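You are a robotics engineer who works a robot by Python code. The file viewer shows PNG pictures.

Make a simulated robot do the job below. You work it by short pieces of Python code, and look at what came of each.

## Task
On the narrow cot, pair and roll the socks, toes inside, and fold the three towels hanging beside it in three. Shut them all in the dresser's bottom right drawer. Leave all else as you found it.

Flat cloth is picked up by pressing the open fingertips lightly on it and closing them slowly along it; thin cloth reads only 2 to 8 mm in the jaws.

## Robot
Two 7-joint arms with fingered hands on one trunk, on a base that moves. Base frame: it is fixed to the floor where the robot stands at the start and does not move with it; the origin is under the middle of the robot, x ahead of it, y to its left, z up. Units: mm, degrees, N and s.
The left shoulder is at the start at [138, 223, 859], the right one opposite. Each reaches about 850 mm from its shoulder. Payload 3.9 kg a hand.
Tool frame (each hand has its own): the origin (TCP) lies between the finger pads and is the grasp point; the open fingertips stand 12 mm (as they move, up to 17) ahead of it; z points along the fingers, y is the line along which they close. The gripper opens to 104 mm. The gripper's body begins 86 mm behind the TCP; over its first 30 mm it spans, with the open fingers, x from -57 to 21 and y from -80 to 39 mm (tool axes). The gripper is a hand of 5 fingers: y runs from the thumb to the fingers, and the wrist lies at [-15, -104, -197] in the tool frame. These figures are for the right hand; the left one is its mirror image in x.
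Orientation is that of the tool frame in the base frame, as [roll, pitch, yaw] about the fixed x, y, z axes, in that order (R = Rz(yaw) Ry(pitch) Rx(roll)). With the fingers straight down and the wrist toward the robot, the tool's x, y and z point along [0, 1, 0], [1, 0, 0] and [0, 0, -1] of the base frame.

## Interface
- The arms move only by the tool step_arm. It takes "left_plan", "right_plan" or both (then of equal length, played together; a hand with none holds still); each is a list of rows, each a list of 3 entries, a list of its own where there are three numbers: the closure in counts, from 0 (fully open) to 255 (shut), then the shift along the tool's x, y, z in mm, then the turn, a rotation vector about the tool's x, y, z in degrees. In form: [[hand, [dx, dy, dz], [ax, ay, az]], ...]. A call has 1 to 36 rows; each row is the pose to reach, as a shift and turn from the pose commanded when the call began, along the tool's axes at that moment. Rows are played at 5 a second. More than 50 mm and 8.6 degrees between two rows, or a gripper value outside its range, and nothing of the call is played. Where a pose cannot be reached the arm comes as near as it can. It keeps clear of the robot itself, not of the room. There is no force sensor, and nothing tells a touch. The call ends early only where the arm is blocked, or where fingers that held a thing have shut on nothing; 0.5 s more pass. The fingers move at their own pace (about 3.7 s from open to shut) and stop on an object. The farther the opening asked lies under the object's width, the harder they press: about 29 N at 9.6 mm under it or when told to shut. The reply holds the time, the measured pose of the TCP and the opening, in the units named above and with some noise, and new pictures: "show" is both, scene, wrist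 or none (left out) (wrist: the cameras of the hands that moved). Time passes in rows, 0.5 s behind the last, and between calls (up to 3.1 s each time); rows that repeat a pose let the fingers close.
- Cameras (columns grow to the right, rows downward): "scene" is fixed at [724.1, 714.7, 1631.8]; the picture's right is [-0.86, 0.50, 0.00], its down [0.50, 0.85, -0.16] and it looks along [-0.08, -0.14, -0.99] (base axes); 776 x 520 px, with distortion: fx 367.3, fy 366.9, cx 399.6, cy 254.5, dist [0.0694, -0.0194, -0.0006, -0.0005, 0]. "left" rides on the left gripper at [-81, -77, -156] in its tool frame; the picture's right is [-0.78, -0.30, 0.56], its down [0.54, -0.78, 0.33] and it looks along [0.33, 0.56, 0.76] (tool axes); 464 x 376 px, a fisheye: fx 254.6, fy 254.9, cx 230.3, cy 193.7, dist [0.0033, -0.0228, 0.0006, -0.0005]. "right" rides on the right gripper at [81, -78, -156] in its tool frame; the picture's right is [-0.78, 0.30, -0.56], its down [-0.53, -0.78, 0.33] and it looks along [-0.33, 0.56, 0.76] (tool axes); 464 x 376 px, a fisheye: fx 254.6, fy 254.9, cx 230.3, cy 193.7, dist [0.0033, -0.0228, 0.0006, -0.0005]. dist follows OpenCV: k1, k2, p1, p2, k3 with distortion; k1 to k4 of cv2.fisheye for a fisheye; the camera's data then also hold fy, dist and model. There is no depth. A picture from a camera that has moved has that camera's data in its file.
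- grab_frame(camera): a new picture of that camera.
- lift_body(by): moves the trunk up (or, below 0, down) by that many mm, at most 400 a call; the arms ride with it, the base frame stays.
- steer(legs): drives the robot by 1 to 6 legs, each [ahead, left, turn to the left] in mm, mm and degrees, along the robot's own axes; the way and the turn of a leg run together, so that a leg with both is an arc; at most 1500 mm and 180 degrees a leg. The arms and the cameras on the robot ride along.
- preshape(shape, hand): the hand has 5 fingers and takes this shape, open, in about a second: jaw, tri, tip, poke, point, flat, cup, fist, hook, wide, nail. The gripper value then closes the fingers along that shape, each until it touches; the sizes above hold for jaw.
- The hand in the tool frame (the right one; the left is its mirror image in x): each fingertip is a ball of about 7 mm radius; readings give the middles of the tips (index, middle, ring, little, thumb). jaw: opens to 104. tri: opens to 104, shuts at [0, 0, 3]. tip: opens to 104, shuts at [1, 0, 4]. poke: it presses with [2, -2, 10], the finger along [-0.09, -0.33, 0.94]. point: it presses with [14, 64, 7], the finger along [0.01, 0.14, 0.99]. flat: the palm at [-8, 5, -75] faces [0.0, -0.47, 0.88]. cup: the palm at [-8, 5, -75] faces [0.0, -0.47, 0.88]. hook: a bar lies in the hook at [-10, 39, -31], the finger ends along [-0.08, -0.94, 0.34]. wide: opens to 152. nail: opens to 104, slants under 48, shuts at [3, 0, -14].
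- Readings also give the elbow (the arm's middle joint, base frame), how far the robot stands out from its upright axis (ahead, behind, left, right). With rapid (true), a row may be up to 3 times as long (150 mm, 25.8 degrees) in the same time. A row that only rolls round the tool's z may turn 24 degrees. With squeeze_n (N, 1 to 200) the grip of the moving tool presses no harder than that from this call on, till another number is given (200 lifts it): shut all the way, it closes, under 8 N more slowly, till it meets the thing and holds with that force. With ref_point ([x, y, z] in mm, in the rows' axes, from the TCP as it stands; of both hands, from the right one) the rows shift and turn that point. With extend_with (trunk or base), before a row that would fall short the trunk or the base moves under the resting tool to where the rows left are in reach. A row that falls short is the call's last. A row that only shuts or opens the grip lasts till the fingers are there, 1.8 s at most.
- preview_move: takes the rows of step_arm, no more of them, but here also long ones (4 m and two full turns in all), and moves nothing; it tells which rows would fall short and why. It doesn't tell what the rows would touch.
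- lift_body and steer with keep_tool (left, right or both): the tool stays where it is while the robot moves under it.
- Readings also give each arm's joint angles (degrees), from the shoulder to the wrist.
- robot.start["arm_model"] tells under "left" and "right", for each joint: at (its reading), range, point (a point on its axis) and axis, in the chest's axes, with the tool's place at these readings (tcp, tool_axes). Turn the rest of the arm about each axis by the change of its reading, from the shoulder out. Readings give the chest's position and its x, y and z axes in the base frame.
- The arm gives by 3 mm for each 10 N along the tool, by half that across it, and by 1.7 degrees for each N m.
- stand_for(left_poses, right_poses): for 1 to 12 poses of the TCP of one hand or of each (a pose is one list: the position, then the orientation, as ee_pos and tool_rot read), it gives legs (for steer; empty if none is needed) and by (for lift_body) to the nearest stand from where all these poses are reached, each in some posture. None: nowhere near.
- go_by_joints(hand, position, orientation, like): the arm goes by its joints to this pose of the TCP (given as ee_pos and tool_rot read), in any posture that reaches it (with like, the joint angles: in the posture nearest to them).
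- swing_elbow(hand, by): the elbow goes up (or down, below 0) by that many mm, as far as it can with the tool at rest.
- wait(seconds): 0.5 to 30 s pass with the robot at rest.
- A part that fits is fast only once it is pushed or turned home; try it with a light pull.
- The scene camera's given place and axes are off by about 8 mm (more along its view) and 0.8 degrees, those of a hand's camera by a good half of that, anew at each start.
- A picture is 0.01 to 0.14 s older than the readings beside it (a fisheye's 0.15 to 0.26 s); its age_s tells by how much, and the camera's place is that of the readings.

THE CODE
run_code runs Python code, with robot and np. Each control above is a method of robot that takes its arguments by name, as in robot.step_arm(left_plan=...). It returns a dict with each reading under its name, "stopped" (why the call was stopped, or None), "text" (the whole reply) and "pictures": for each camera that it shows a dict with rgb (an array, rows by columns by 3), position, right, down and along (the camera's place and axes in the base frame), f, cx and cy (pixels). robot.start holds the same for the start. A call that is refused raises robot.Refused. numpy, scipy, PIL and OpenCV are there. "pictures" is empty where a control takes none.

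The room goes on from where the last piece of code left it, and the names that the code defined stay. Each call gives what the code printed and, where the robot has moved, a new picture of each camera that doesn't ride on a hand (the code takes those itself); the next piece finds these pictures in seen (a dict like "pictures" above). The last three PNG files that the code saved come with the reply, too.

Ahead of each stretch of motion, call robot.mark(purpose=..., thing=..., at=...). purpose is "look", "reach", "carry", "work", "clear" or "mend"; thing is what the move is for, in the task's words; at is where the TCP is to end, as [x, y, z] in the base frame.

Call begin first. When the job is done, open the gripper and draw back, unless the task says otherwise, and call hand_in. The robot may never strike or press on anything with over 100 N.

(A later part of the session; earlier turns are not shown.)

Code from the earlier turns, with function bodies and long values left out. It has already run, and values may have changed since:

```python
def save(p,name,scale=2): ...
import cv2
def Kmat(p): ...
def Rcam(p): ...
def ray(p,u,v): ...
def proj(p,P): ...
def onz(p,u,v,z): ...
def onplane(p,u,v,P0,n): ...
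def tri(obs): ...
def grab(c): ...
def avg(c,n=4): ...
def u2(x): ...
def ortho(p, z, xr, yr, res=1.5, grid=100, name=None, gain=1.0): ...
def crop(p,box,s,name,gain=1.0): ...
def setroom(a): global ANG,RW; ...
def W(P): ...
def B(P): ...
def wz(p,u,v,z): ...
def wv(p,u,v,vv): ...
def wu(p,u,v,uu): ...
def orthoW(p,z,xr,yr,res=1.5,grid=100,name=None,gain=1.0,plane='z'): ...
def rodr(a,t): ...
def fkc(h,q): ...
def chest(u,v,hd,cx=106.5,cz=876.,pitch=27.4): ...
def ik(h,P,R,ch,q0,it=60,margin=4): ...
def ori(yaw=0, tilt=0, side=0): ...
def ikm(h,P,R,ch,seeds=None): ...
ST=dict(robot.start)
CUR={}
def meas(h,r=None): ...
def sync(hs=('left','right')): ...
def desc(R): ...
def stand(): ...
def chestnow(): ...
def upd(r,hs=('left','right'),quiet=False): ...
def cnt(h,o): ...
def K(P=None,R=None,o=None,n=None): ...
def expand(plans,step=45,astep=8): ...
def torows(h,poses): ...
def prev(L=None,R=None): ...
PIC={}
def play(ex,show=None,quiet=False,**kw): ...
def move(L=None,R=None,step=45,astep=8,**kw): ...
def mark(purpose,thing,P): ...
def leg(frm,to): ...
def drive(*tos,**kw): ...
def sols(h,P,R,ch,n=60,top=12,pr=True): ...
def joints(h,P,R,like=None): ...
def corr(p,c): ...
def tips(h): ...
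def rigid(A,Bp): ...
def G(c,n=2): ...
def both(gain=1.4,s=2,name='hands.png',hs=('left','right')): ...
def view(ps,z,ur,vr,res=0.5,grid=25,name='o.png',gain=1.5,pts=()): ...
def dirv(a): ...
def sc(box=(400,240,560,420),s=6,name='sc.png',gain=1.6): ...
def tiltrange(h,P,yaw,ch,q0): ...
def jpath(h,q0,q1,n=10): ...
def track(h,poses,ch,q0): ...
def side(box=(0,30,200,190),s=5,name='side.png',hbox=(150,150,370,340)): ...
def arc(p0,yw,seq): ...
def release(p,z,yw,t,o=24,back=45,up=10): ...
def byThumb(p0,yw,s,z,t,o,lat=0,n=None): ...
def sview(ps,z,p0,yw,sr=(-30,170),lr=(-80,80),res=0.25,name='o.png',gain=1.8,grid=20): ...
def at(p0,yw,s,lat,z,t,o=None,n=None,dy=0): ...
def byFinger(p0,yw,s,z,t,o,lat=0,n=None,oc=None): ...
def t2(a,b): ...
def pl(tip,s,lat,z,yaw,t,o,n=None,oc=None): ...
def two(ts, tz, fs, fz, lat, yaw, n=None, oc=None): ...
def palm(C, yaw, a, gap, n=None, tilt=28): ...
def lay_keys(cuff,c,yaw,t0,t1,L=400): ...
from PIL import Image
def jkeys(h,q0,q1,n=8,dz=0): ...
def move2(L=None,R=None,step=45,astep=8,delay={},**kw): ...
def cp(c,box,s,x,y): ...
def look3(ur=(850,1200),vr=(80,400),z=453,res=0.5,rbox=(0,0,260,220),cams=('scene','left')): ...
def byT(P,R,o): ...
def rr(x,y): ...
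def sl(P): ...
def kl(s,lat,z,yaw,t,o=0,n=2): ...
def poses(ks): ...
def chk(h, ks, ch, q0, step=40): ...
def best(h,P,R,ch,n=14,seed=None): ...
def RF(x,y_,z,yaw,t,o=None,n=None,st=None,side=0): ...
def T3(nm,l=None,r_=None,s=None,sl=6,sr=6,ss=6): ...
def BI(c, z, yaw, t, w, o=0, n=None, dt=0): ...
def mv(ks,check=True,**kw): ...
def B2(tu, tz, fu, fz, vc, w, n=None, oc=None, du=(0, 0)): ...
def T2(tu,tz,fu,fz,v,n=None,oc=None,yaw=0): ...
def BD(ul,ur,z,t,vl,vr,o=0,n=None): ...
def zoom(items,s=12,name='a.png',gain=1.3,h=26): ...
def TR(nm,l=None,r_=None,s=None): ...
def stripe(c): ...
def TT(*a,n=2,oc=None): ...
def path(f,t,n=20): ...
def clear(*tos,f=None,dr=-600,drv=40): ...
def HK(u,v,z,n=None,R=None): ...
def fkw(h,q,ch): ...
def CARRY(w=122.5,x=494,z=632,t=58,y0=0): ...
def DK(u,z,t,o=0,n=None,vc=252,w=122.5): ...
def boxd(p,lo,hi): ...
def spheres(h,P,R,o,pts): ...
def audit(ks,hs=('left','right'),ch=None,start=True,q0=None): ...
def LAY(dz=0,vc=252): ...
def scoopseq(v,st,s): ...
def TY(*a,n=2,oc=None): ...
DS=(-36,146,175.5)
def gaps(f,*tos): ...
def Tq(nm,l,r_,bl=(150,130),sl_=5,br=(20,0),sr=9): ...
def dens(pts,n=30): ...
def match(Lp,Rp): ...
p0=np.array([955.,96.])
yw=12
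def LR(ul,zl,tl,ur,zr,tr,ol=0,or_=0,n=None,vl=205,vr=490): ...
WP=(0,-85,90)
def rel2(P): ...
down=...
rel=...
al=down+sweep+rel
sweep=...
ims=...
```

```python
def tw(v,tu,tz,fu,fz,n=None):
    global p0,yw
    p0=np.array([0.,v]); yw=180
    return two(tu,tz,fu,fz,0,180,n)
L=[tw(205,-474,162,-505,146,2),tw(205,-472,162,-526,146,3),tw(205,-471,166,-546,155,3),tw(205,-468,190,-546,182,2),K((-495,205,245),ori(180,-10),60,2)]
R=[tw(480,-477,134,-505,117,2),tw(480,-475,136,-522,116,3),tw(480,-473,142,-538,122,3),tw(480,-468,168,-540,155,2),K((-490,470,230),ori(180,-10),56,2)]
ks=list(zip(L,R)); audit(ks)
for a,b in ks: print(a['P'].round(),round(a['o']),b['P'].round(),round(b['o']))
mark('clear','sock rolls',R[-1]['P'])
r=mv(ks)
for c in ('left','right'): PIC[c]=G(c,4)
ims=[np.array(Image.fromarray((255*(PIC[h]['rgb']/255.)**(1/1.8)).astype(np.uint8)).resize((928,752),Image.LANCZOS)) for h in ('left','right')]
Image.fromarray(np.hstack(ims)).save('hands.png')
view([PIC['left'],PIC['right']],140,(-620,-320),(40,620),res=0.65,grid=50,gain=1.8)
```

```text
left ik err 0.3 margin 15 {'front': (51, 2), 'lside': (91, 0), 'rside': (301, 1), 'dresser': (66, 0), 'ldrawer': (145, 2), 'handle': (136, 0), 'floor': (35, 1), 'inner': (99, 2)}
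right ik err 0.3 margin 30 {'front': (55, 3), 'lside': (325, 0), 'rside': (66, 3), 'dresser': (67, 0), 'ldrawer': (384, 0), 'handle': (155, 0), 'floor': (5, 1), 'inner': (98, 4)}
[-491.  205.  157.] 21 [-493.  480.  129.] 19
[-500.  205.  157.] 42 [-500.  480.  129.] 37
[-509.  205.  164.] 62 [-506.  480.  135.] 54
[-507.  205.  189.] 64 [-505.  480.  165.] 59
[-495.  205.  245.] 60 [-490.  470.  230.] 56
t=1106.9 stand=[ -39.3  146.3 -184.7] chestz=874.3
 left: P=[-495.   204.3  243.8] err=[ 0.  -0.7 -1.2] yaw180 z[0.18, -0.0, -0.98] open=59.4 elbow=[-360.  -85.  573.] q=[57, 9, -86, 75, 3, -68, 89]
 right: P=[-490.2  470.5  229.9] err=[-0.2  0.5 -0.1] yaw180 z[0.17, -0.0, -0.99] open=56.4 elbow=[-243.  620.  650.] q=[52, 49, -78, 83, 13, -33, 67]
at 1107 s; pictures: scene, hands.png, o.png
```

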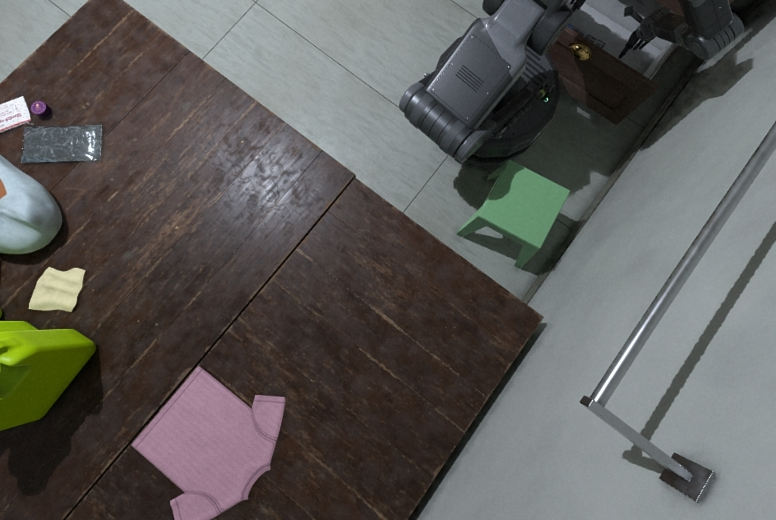

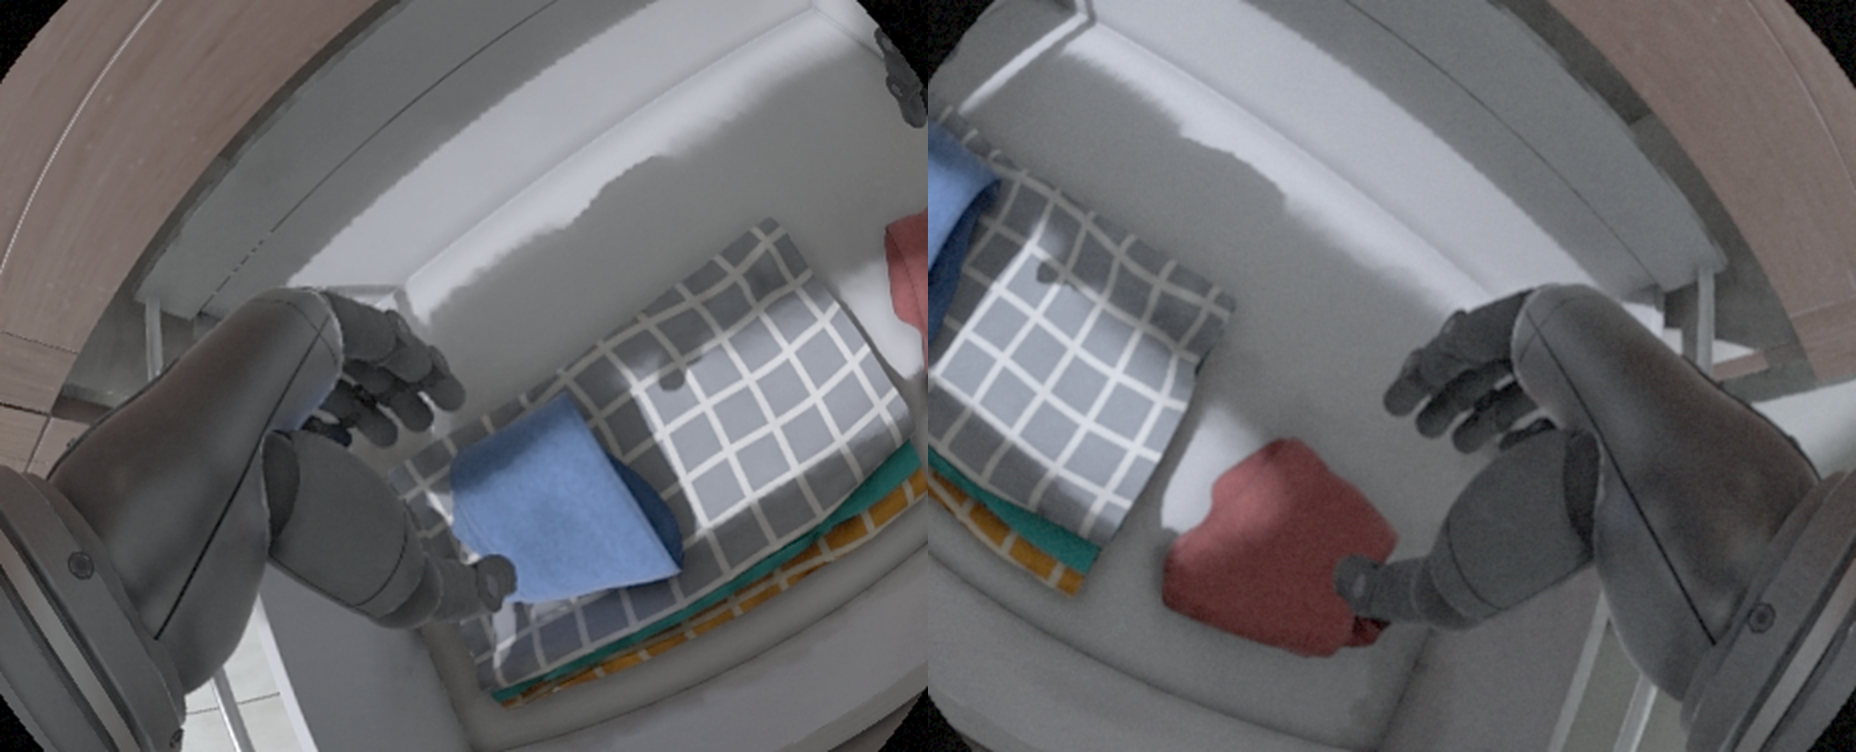

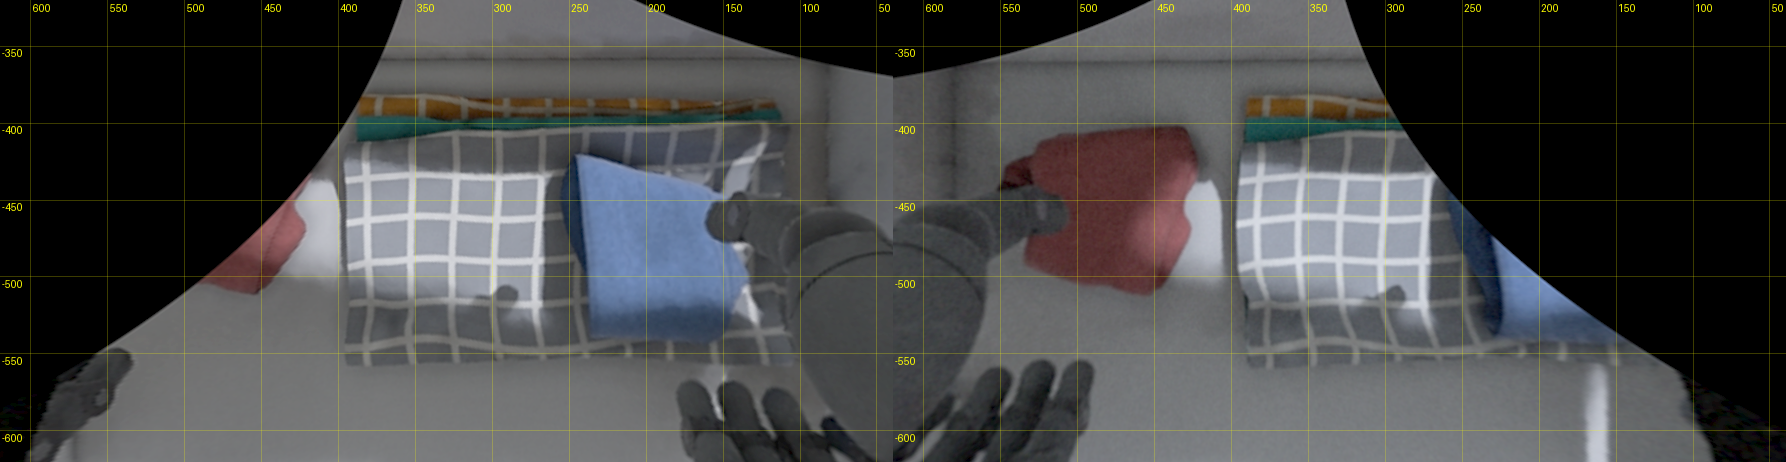

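```python
ks=[(K((-478,185,275),ori(156,-4),56),K((-470,490,262),ori(204,-4),50))]
audit(ks)
mark('look','sock rolls',ks[0][1]['P'])
r=mv(ks)
for c in ('left','right'): PIC[c]=G(c,10)
ims=[np.array(Image.fromarray((255*(PIC[h]['rgb']/255.)**(1/1.8)).astype(np.uint8)).resize((928,752),Image.LANCZOS)) for h in ('left','right')]
Image.fromarray(np.hstack(ims)).save('hands.png')
for c,P,nm in (('left',(-455,470,125),'l.png'),('right',(-485,210,150),'r.png')):
    x_,y2=proj(PIC[c],B(np.array([P],float)))[0]; x_=int(np.clip(x_,60,404)); y2=int(np.clip(y2,60,316)); print(c,x_,y2)
    crop(PIC[c],(x_-60,y2-60,x_+60,y2+60),8,nm,2.0)
```

```text
left ik err 0.0 margin 38 {'front': (79, 0), 'lside': (92, 0), 'rside': (347, 0), 'dresser': (68, 0), 'ldrawer': (152, 0), 'handle': (167, 0), 'floor': (141, 0), 'inner': (101, 0)}
right ik err 0.1 margin 56 {'front': (67, 0), 'lside': (356, 0), 'rside': (76, 0), 'dresser': (80, 0), 'ldrawer': (434, 0), 'handle': (184, 0), 'floor': (127, 0), 'inner': (91, 0)}
t=1109.1 stand=[ -39.3  146.3 -184.7] chestz=874.4
 left: P=[-478.6  184.2  274.5] err=[-0.6 -0.8 -0.5] yaw156 z[0.06, -0.03, -1.0] open=56.1 elbow=[-376. -147.  594.] q=[61, 20, -94, 90, -1, -60, 78]
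 right: P=[-470.3  490.   262.4] err=[-0.3  0.   0.4] yaw-156 z[0.06, 0.03, -1.0] open=49.9 elbow=[-230.  657.  696.] q=[57, 59, -86, 88, 13, -15, 52]
left 404 91
right 69 65
at 1109 s; pictures: scene, hands.png, l.png, r.png
```

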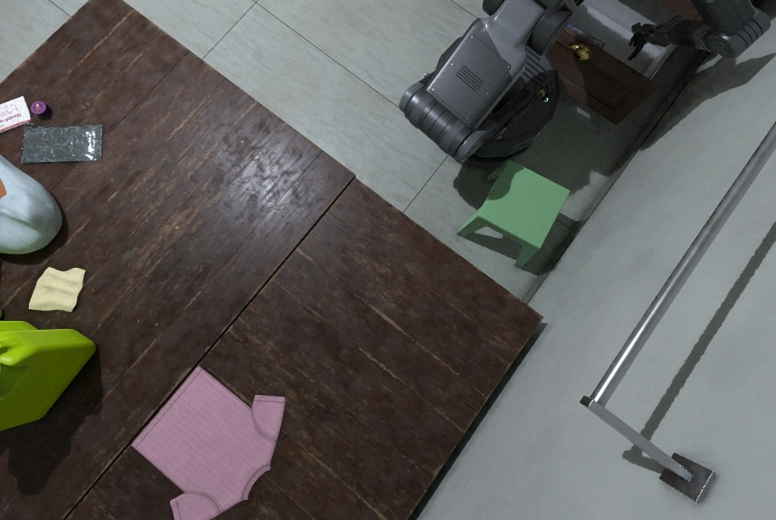

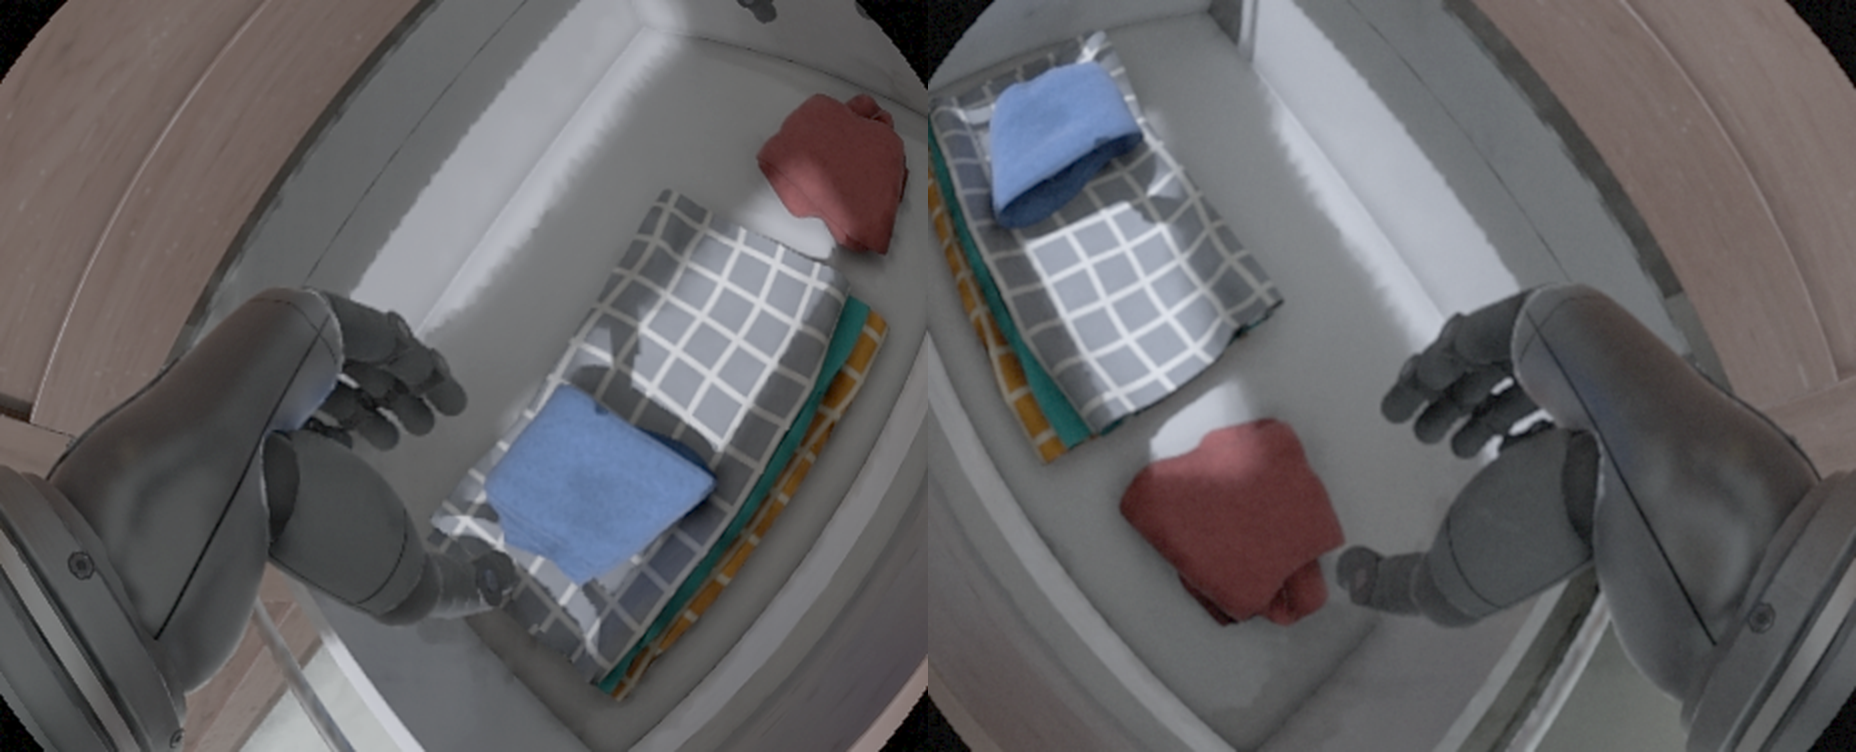

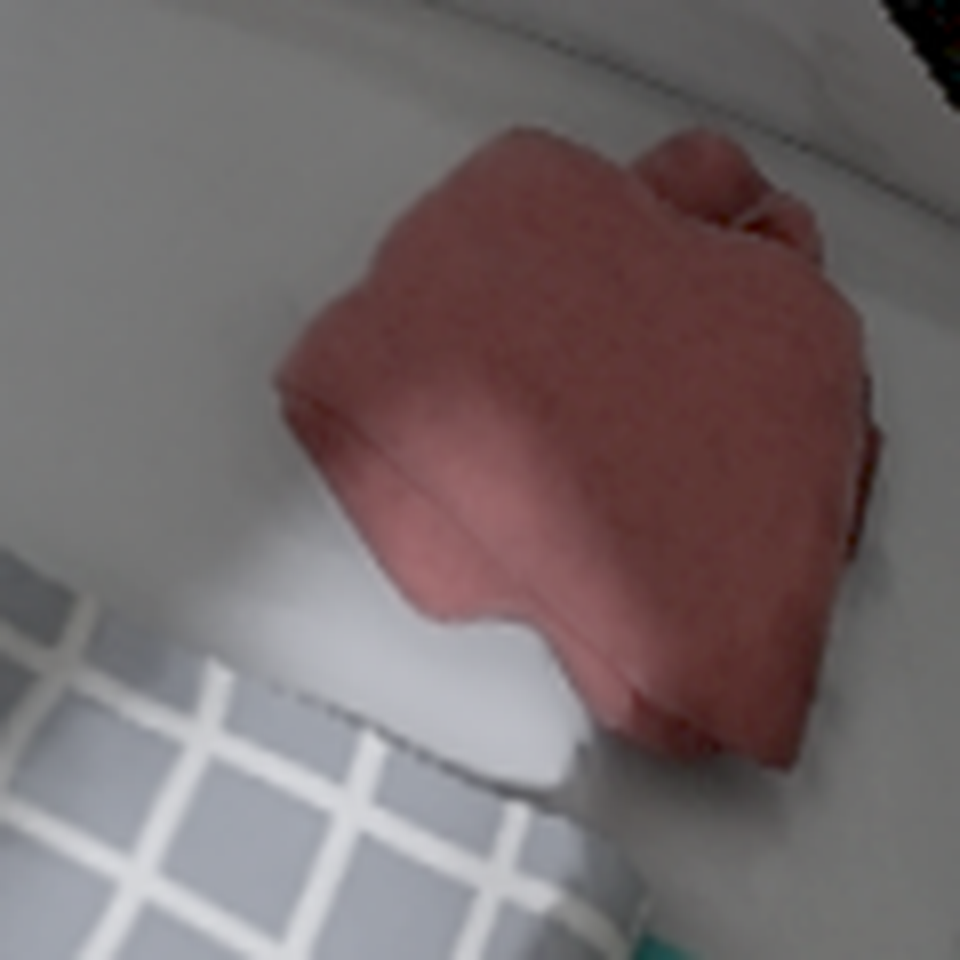

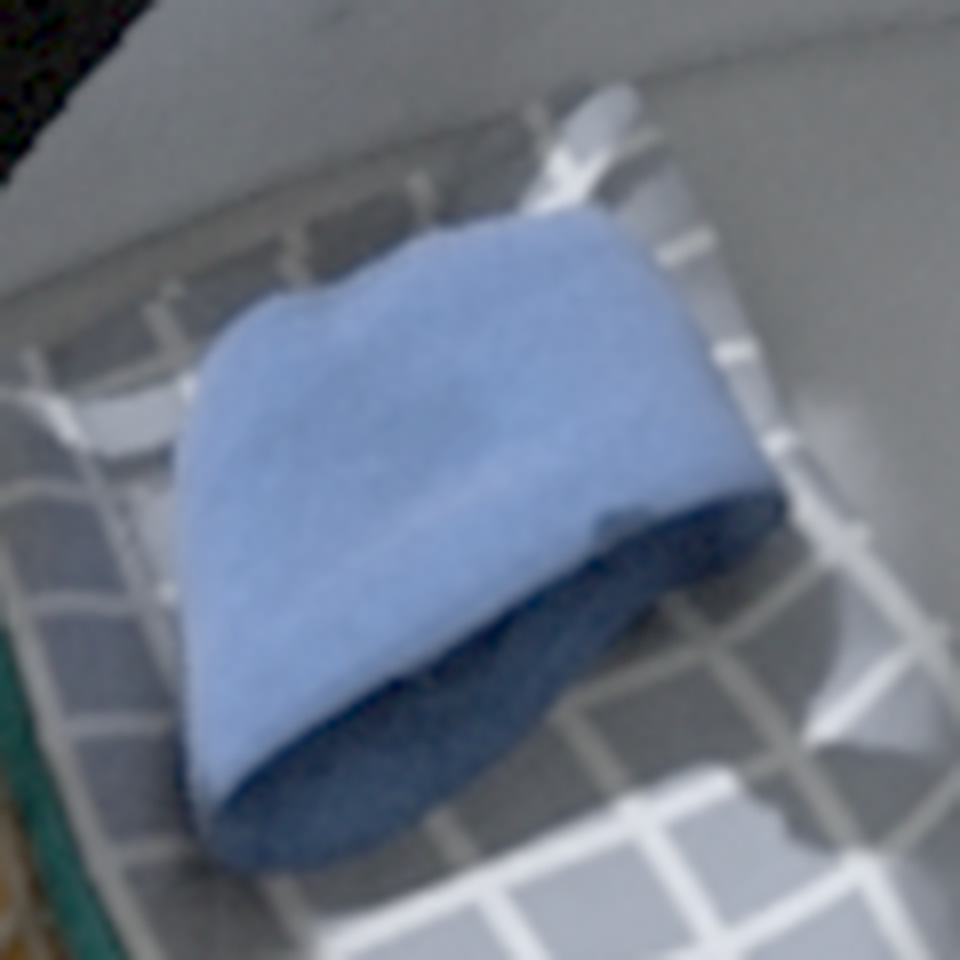

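```python
PIC['right']=G('right',24)
crop(PIC['right'],(85,195,225,325),8,'r.png',2.2)
view([PIC['left'],PIC['right']],125,(-530,-380),(400,580),res=0.22,grid=25,gain=2.2)
```

```text
at 1109 s; pictures: r.png, o.png
```

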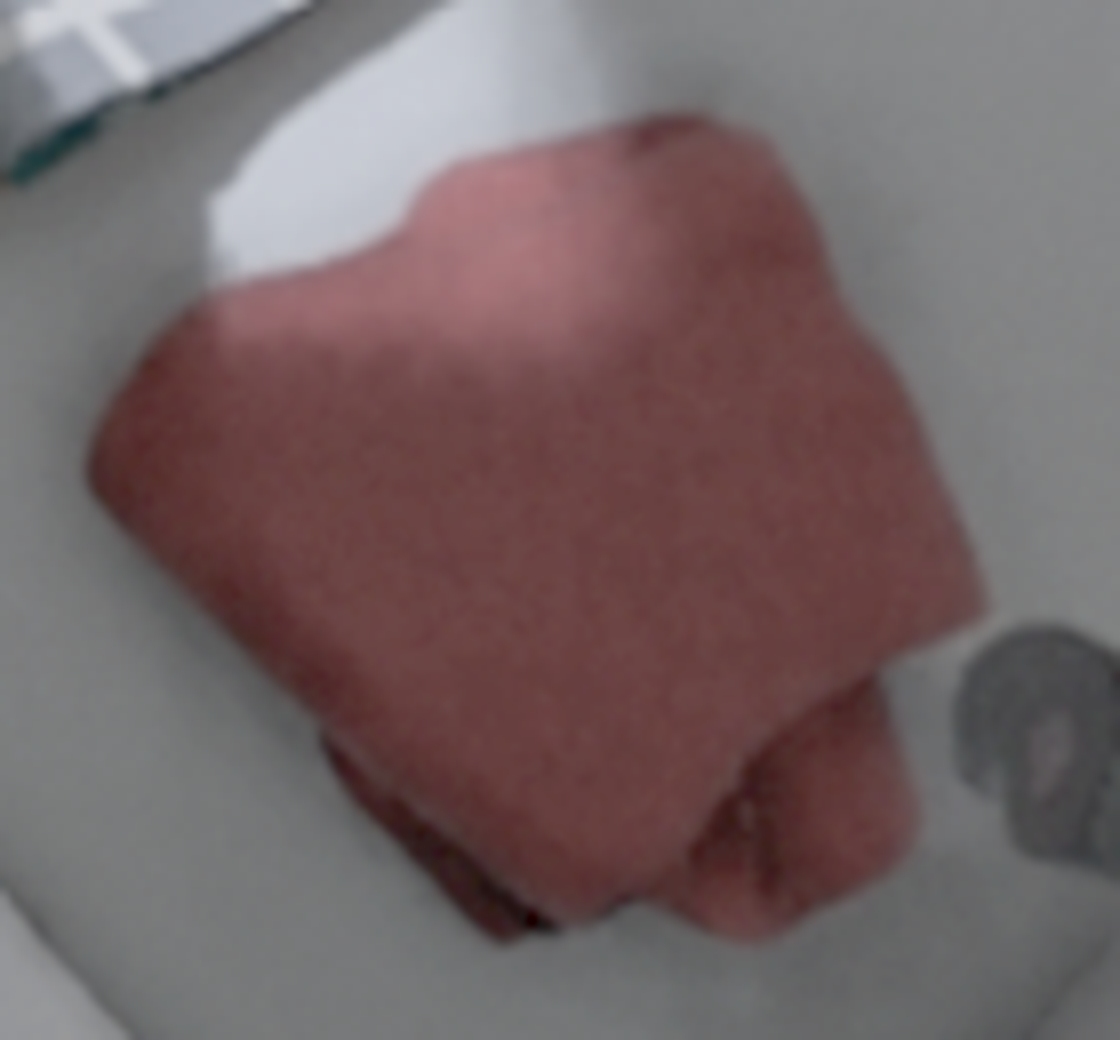

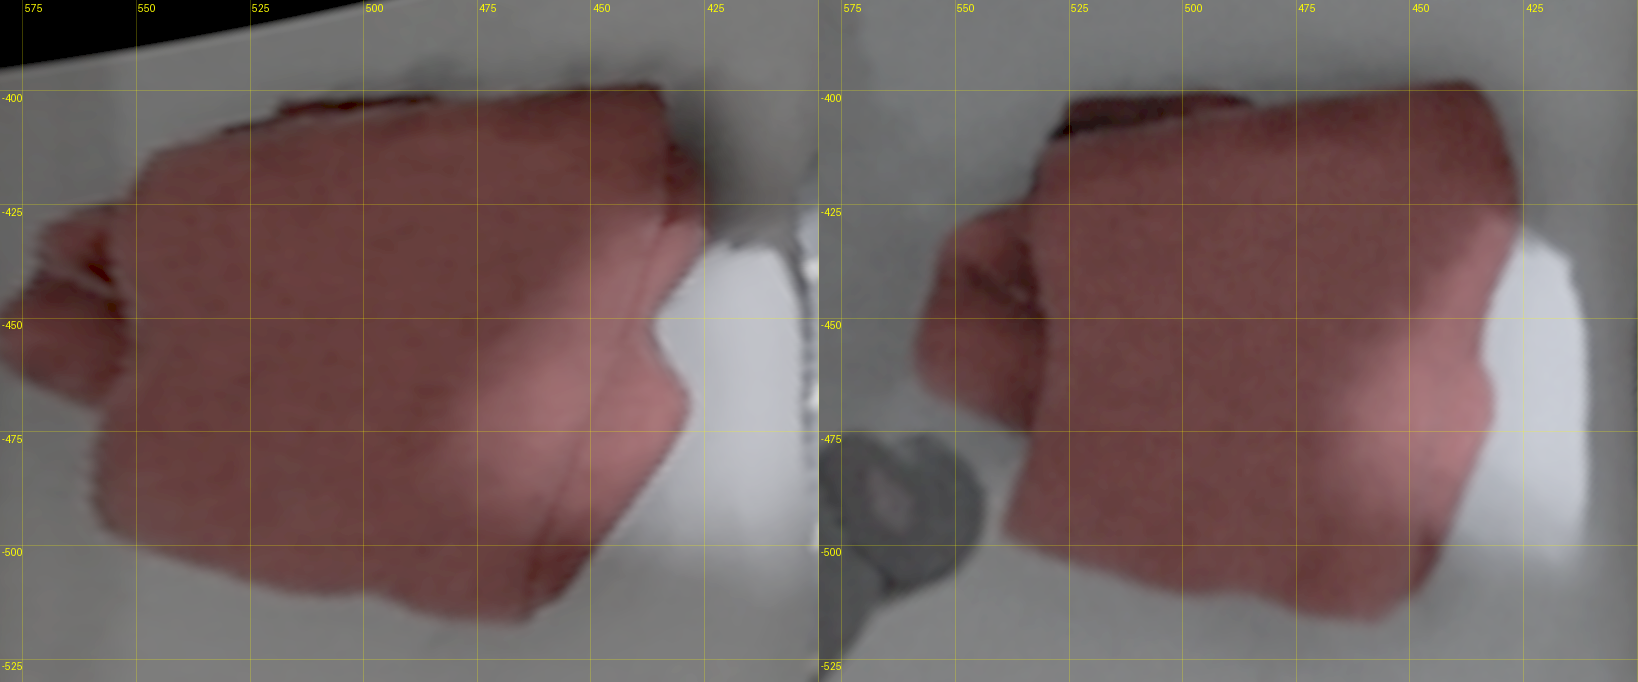

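```python
def PF(u,v,z,t,o=30,n=None,yaw=180):
    R=ori(yaw,t); return K(np.array([u,v,z],float)-R@np.array([0,o/2+7,4]),R,o,n)
ch=chestnow(); q=np.array(ST['right_joint angles'])
for v0 in (450,490,530):
  for t0,yaw0 in ((0,180),(12,180),(0,195),(-10,180)):
    seq=[K(*CUR['right']),K((-400,v0,385),ori(yaw0+5,t0)),PF(-292,v0,372,t0,yaw=yaw0),PF(-285,v0,314,t0,yaw=yaw0),PF(-400,v0-8,313,t0+12,yaw=yaw0),PF(-520,v0-18,312,30),PF(-611,v0-25,312,38)]
    E,m,ev,qs=chk('right',seq,ch,q)
    r=robot.preview_move(right_plan=torows('right',expand({'right':[dict(k,o=30,n=None) for k in seq[1:]]},1e9,170)['right']))
    print(v0,t0,yaw0,E,m,ev,r['text'].split('\n')[0][:260])
```

```text
450 0 180 0 12 694 every row is in reach
450 12 180 0 18 679 every row is in reach
450 0 195 0 14 702 every row is in reach
450 -10 180 0 9 699 every row is in reach
490 0 180 0 15 703 every row is in reach
490 12 180 0 21 690 every row is in reach
490 0 195 0 18 707 every row is in reach
490 -10 180 0 12 706 every row is in reach
530 0 180 0 19 708 every row is in reach
530 12 180 0 22 696 every row is in reach
530 0 195 0 23 709 every row is in reach
530 -10 180 0 16 709 every row is in reach
at 1109 s; pictures: scene
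```

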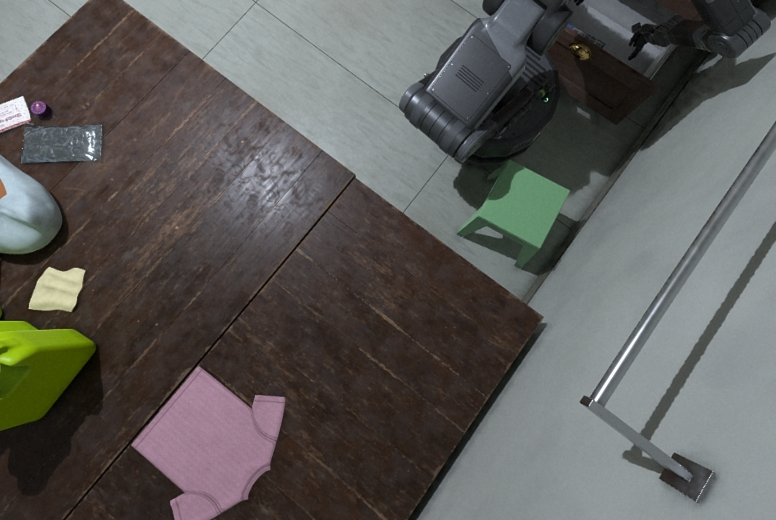

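```python
L=[K((-478,170,360),ori(160,4),56),K((-480,140,470),ori(162,16),56)]
R=[K((-452,485,335),ori(196,0),40),K((-390,478,386),ori(188,6),30),PF(-300,472,376,12),PF(-284,470,345,15),PF(-290,470,314,16,n=2)]
audit(R,hs=('right',)); audit(L,hs=('left',))
r=prev(L=L); r2=prev(R=R)
if 'every row' in r['text'] and 'every row' in r2['text']:
    mark('reach','bottom right drawer',R[-1]['P'])
    r=move2(L=L,R=R,step=40)
    both(1.8)
```

```text
right ik err 0.0 margin 18 {'front': (22, 4), 'lside': (389, 4), 'rside': (83, 0), 'dresser': (88, 0), 'ldrawer': (455, 0), 'handle': (163, 0), 'floor': (170, 0), 'inner': (94, 4)}
left ik err 0.0 margin 14 {'front': (84, 0), 'lside': (95, 0), 'rside': (389, 0), 'dresser': (71, 0), 'ldrawer': (123, 1), 'handle': (128, 1), 'floor': (180, 0), 'inner': (111, 0)}
every row is in reach
left fingertips at the last pose, as now bent (base frame): [[-533.0, -48.0, 475.0], [-532.0, -65.0, 475.0], [-530.0, -82.0, 478.0], [-528.0, -97.0, 491.0], [-464.0, -49.0, 456.0]]
every row is in reach
right fingertips at the last pose, as now bent (base frame): [[-452.0, 317.0, 317.0], [-458.0, 333.0, 317.0], [-465.0, 349.0, 321.0], [-469.0, 362.0, 333.0], [-396.0, 346.0, 300.0]]
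t=1112.0 stand=[ -39.3  146.3 -184.7] chestz=875.6
 left: P=[-480.5  139.8  469.5] err=[-0.5 -0.2 -0.5] yaw162 z[-0.26, 0.09, -0.96] open=56.1 elbow=[-371. -224.  630.] q=[63, 35, -92, 130, -18, -85, 82]
 right: P=[-267.9  469.4  312. ] err=[-0.1 -0.6  0.2] yaw-180 z[-0.27, -0.0, -0.96] open=28.5 elbow=[-86. 665. 716.] q=[5, 66, -70, 108, -74, -58, 130]
at 1112 s; pictures: scene, hands.png
```

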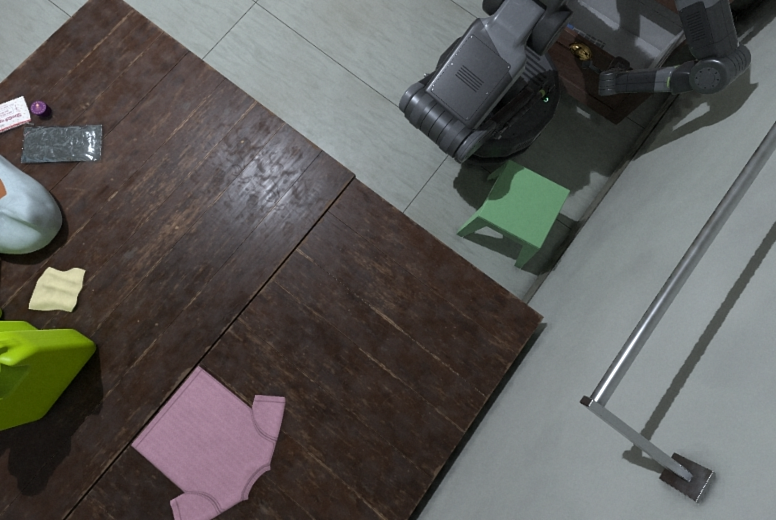

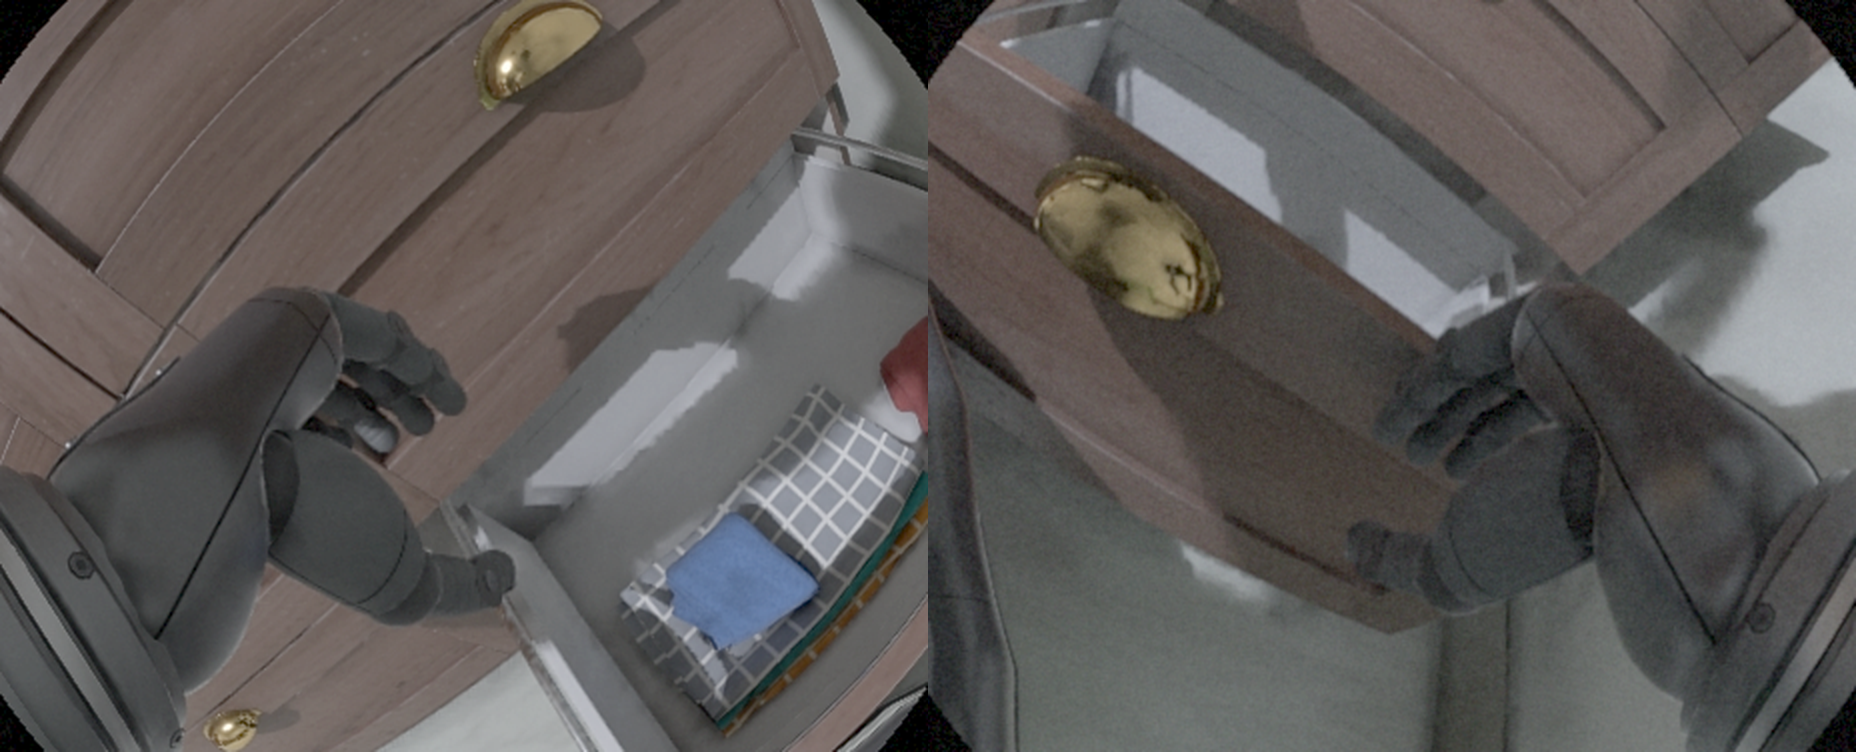

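```python
R=[PF(-306,470,313,19,n=2),PF(-322,470,312,21,n=2),PF(-350,470,312,24,n=2),PF(-550,470,312,38,n=9),PF(-582,470,312,41,n=2),PF(-600,470,312,42,n=2)]
r=prev(R=R+[PF(-613,470,312,42)])
if 'every row' in r['text']:
    mark('work','bottom right drawer',PF(-612,470,312,42)['P'])
    r=move(R=R)
    print(r['stopped']); both(1.8)
```

```text
every row is in reach
right fingertips at the last pose, as now bent (base frame): [[-743.0, 200.0, 312.0], [-749.0, 215.0, 312.0], [-753.0, 232.0, 316.0], [-753.0, 248.0, 326.0], [-713.0, 218.0, 283.0]]
t=1117.0 stand=[ -39.3  146.3 -184.7] chestz=874.8
 right: P=[-580.4  469.8  301. ] err=[ 0.6 -0.2  0.7] yaw-180 z[-0.67, -0.0, -0.75] open=29.0 elbow=[-195.  586.  605.] q=[37, 42, -63, 72, -91, -44, 146]
None
at 1117 s; pictures: scene, hands.png
```

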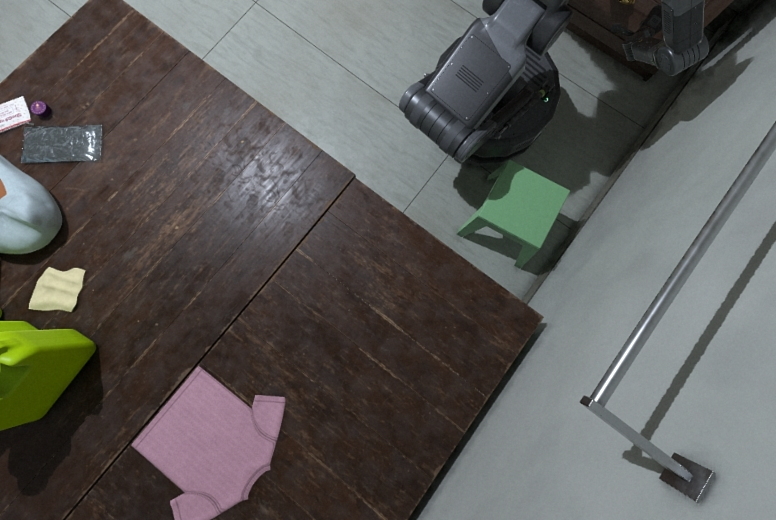

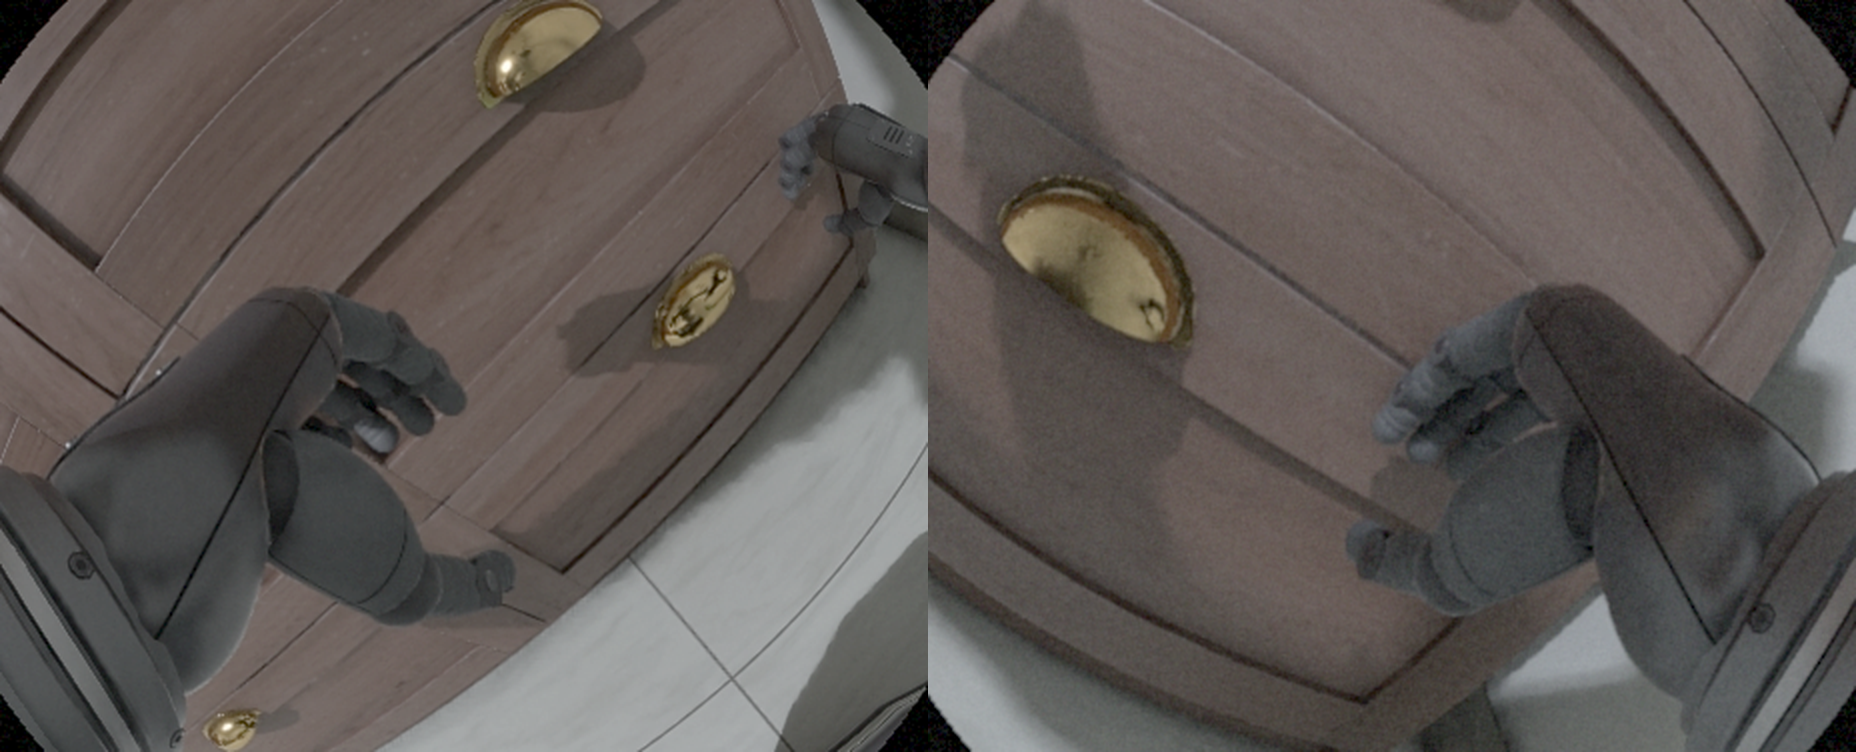

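```python
for c in ('left','right'): PIC[c]=G(c,12)
crop(PIC['left'],(180,215,310,345),7,'l.png',1.8)
crop(PIC['right'],(330,80,464,260),6,'r.png',1.8)
def front(p,u,vr,zr,res=0.5):
    vs=np.arange(vr[0],vr[1],res); zs=np.arange(zr[1],zr[0],-res); Z,V=np.meshgrid(zs,vs,indexing='ij')
    uv=proj(p,B(np.c_[np.full(Z.size,u),V.ravel(),Z.ravel()])).reshape(*Z.shape,2).astype(np.float32)
    im=cv2.remap(p['rgb'],uv[...,0],uv[...,1],cv2.INTER_CUBIC); return (255*(im/255.)**(1/1.8)).astype(np.uint8)
Image.fromarray(np.vstack([front(PIC[c],-618,(-80,700),(60,440),0.6) for c in ('left','right')])).save('o.png')
```

```text
at 1117 s; pictures: l.png, r.png, o.png
```

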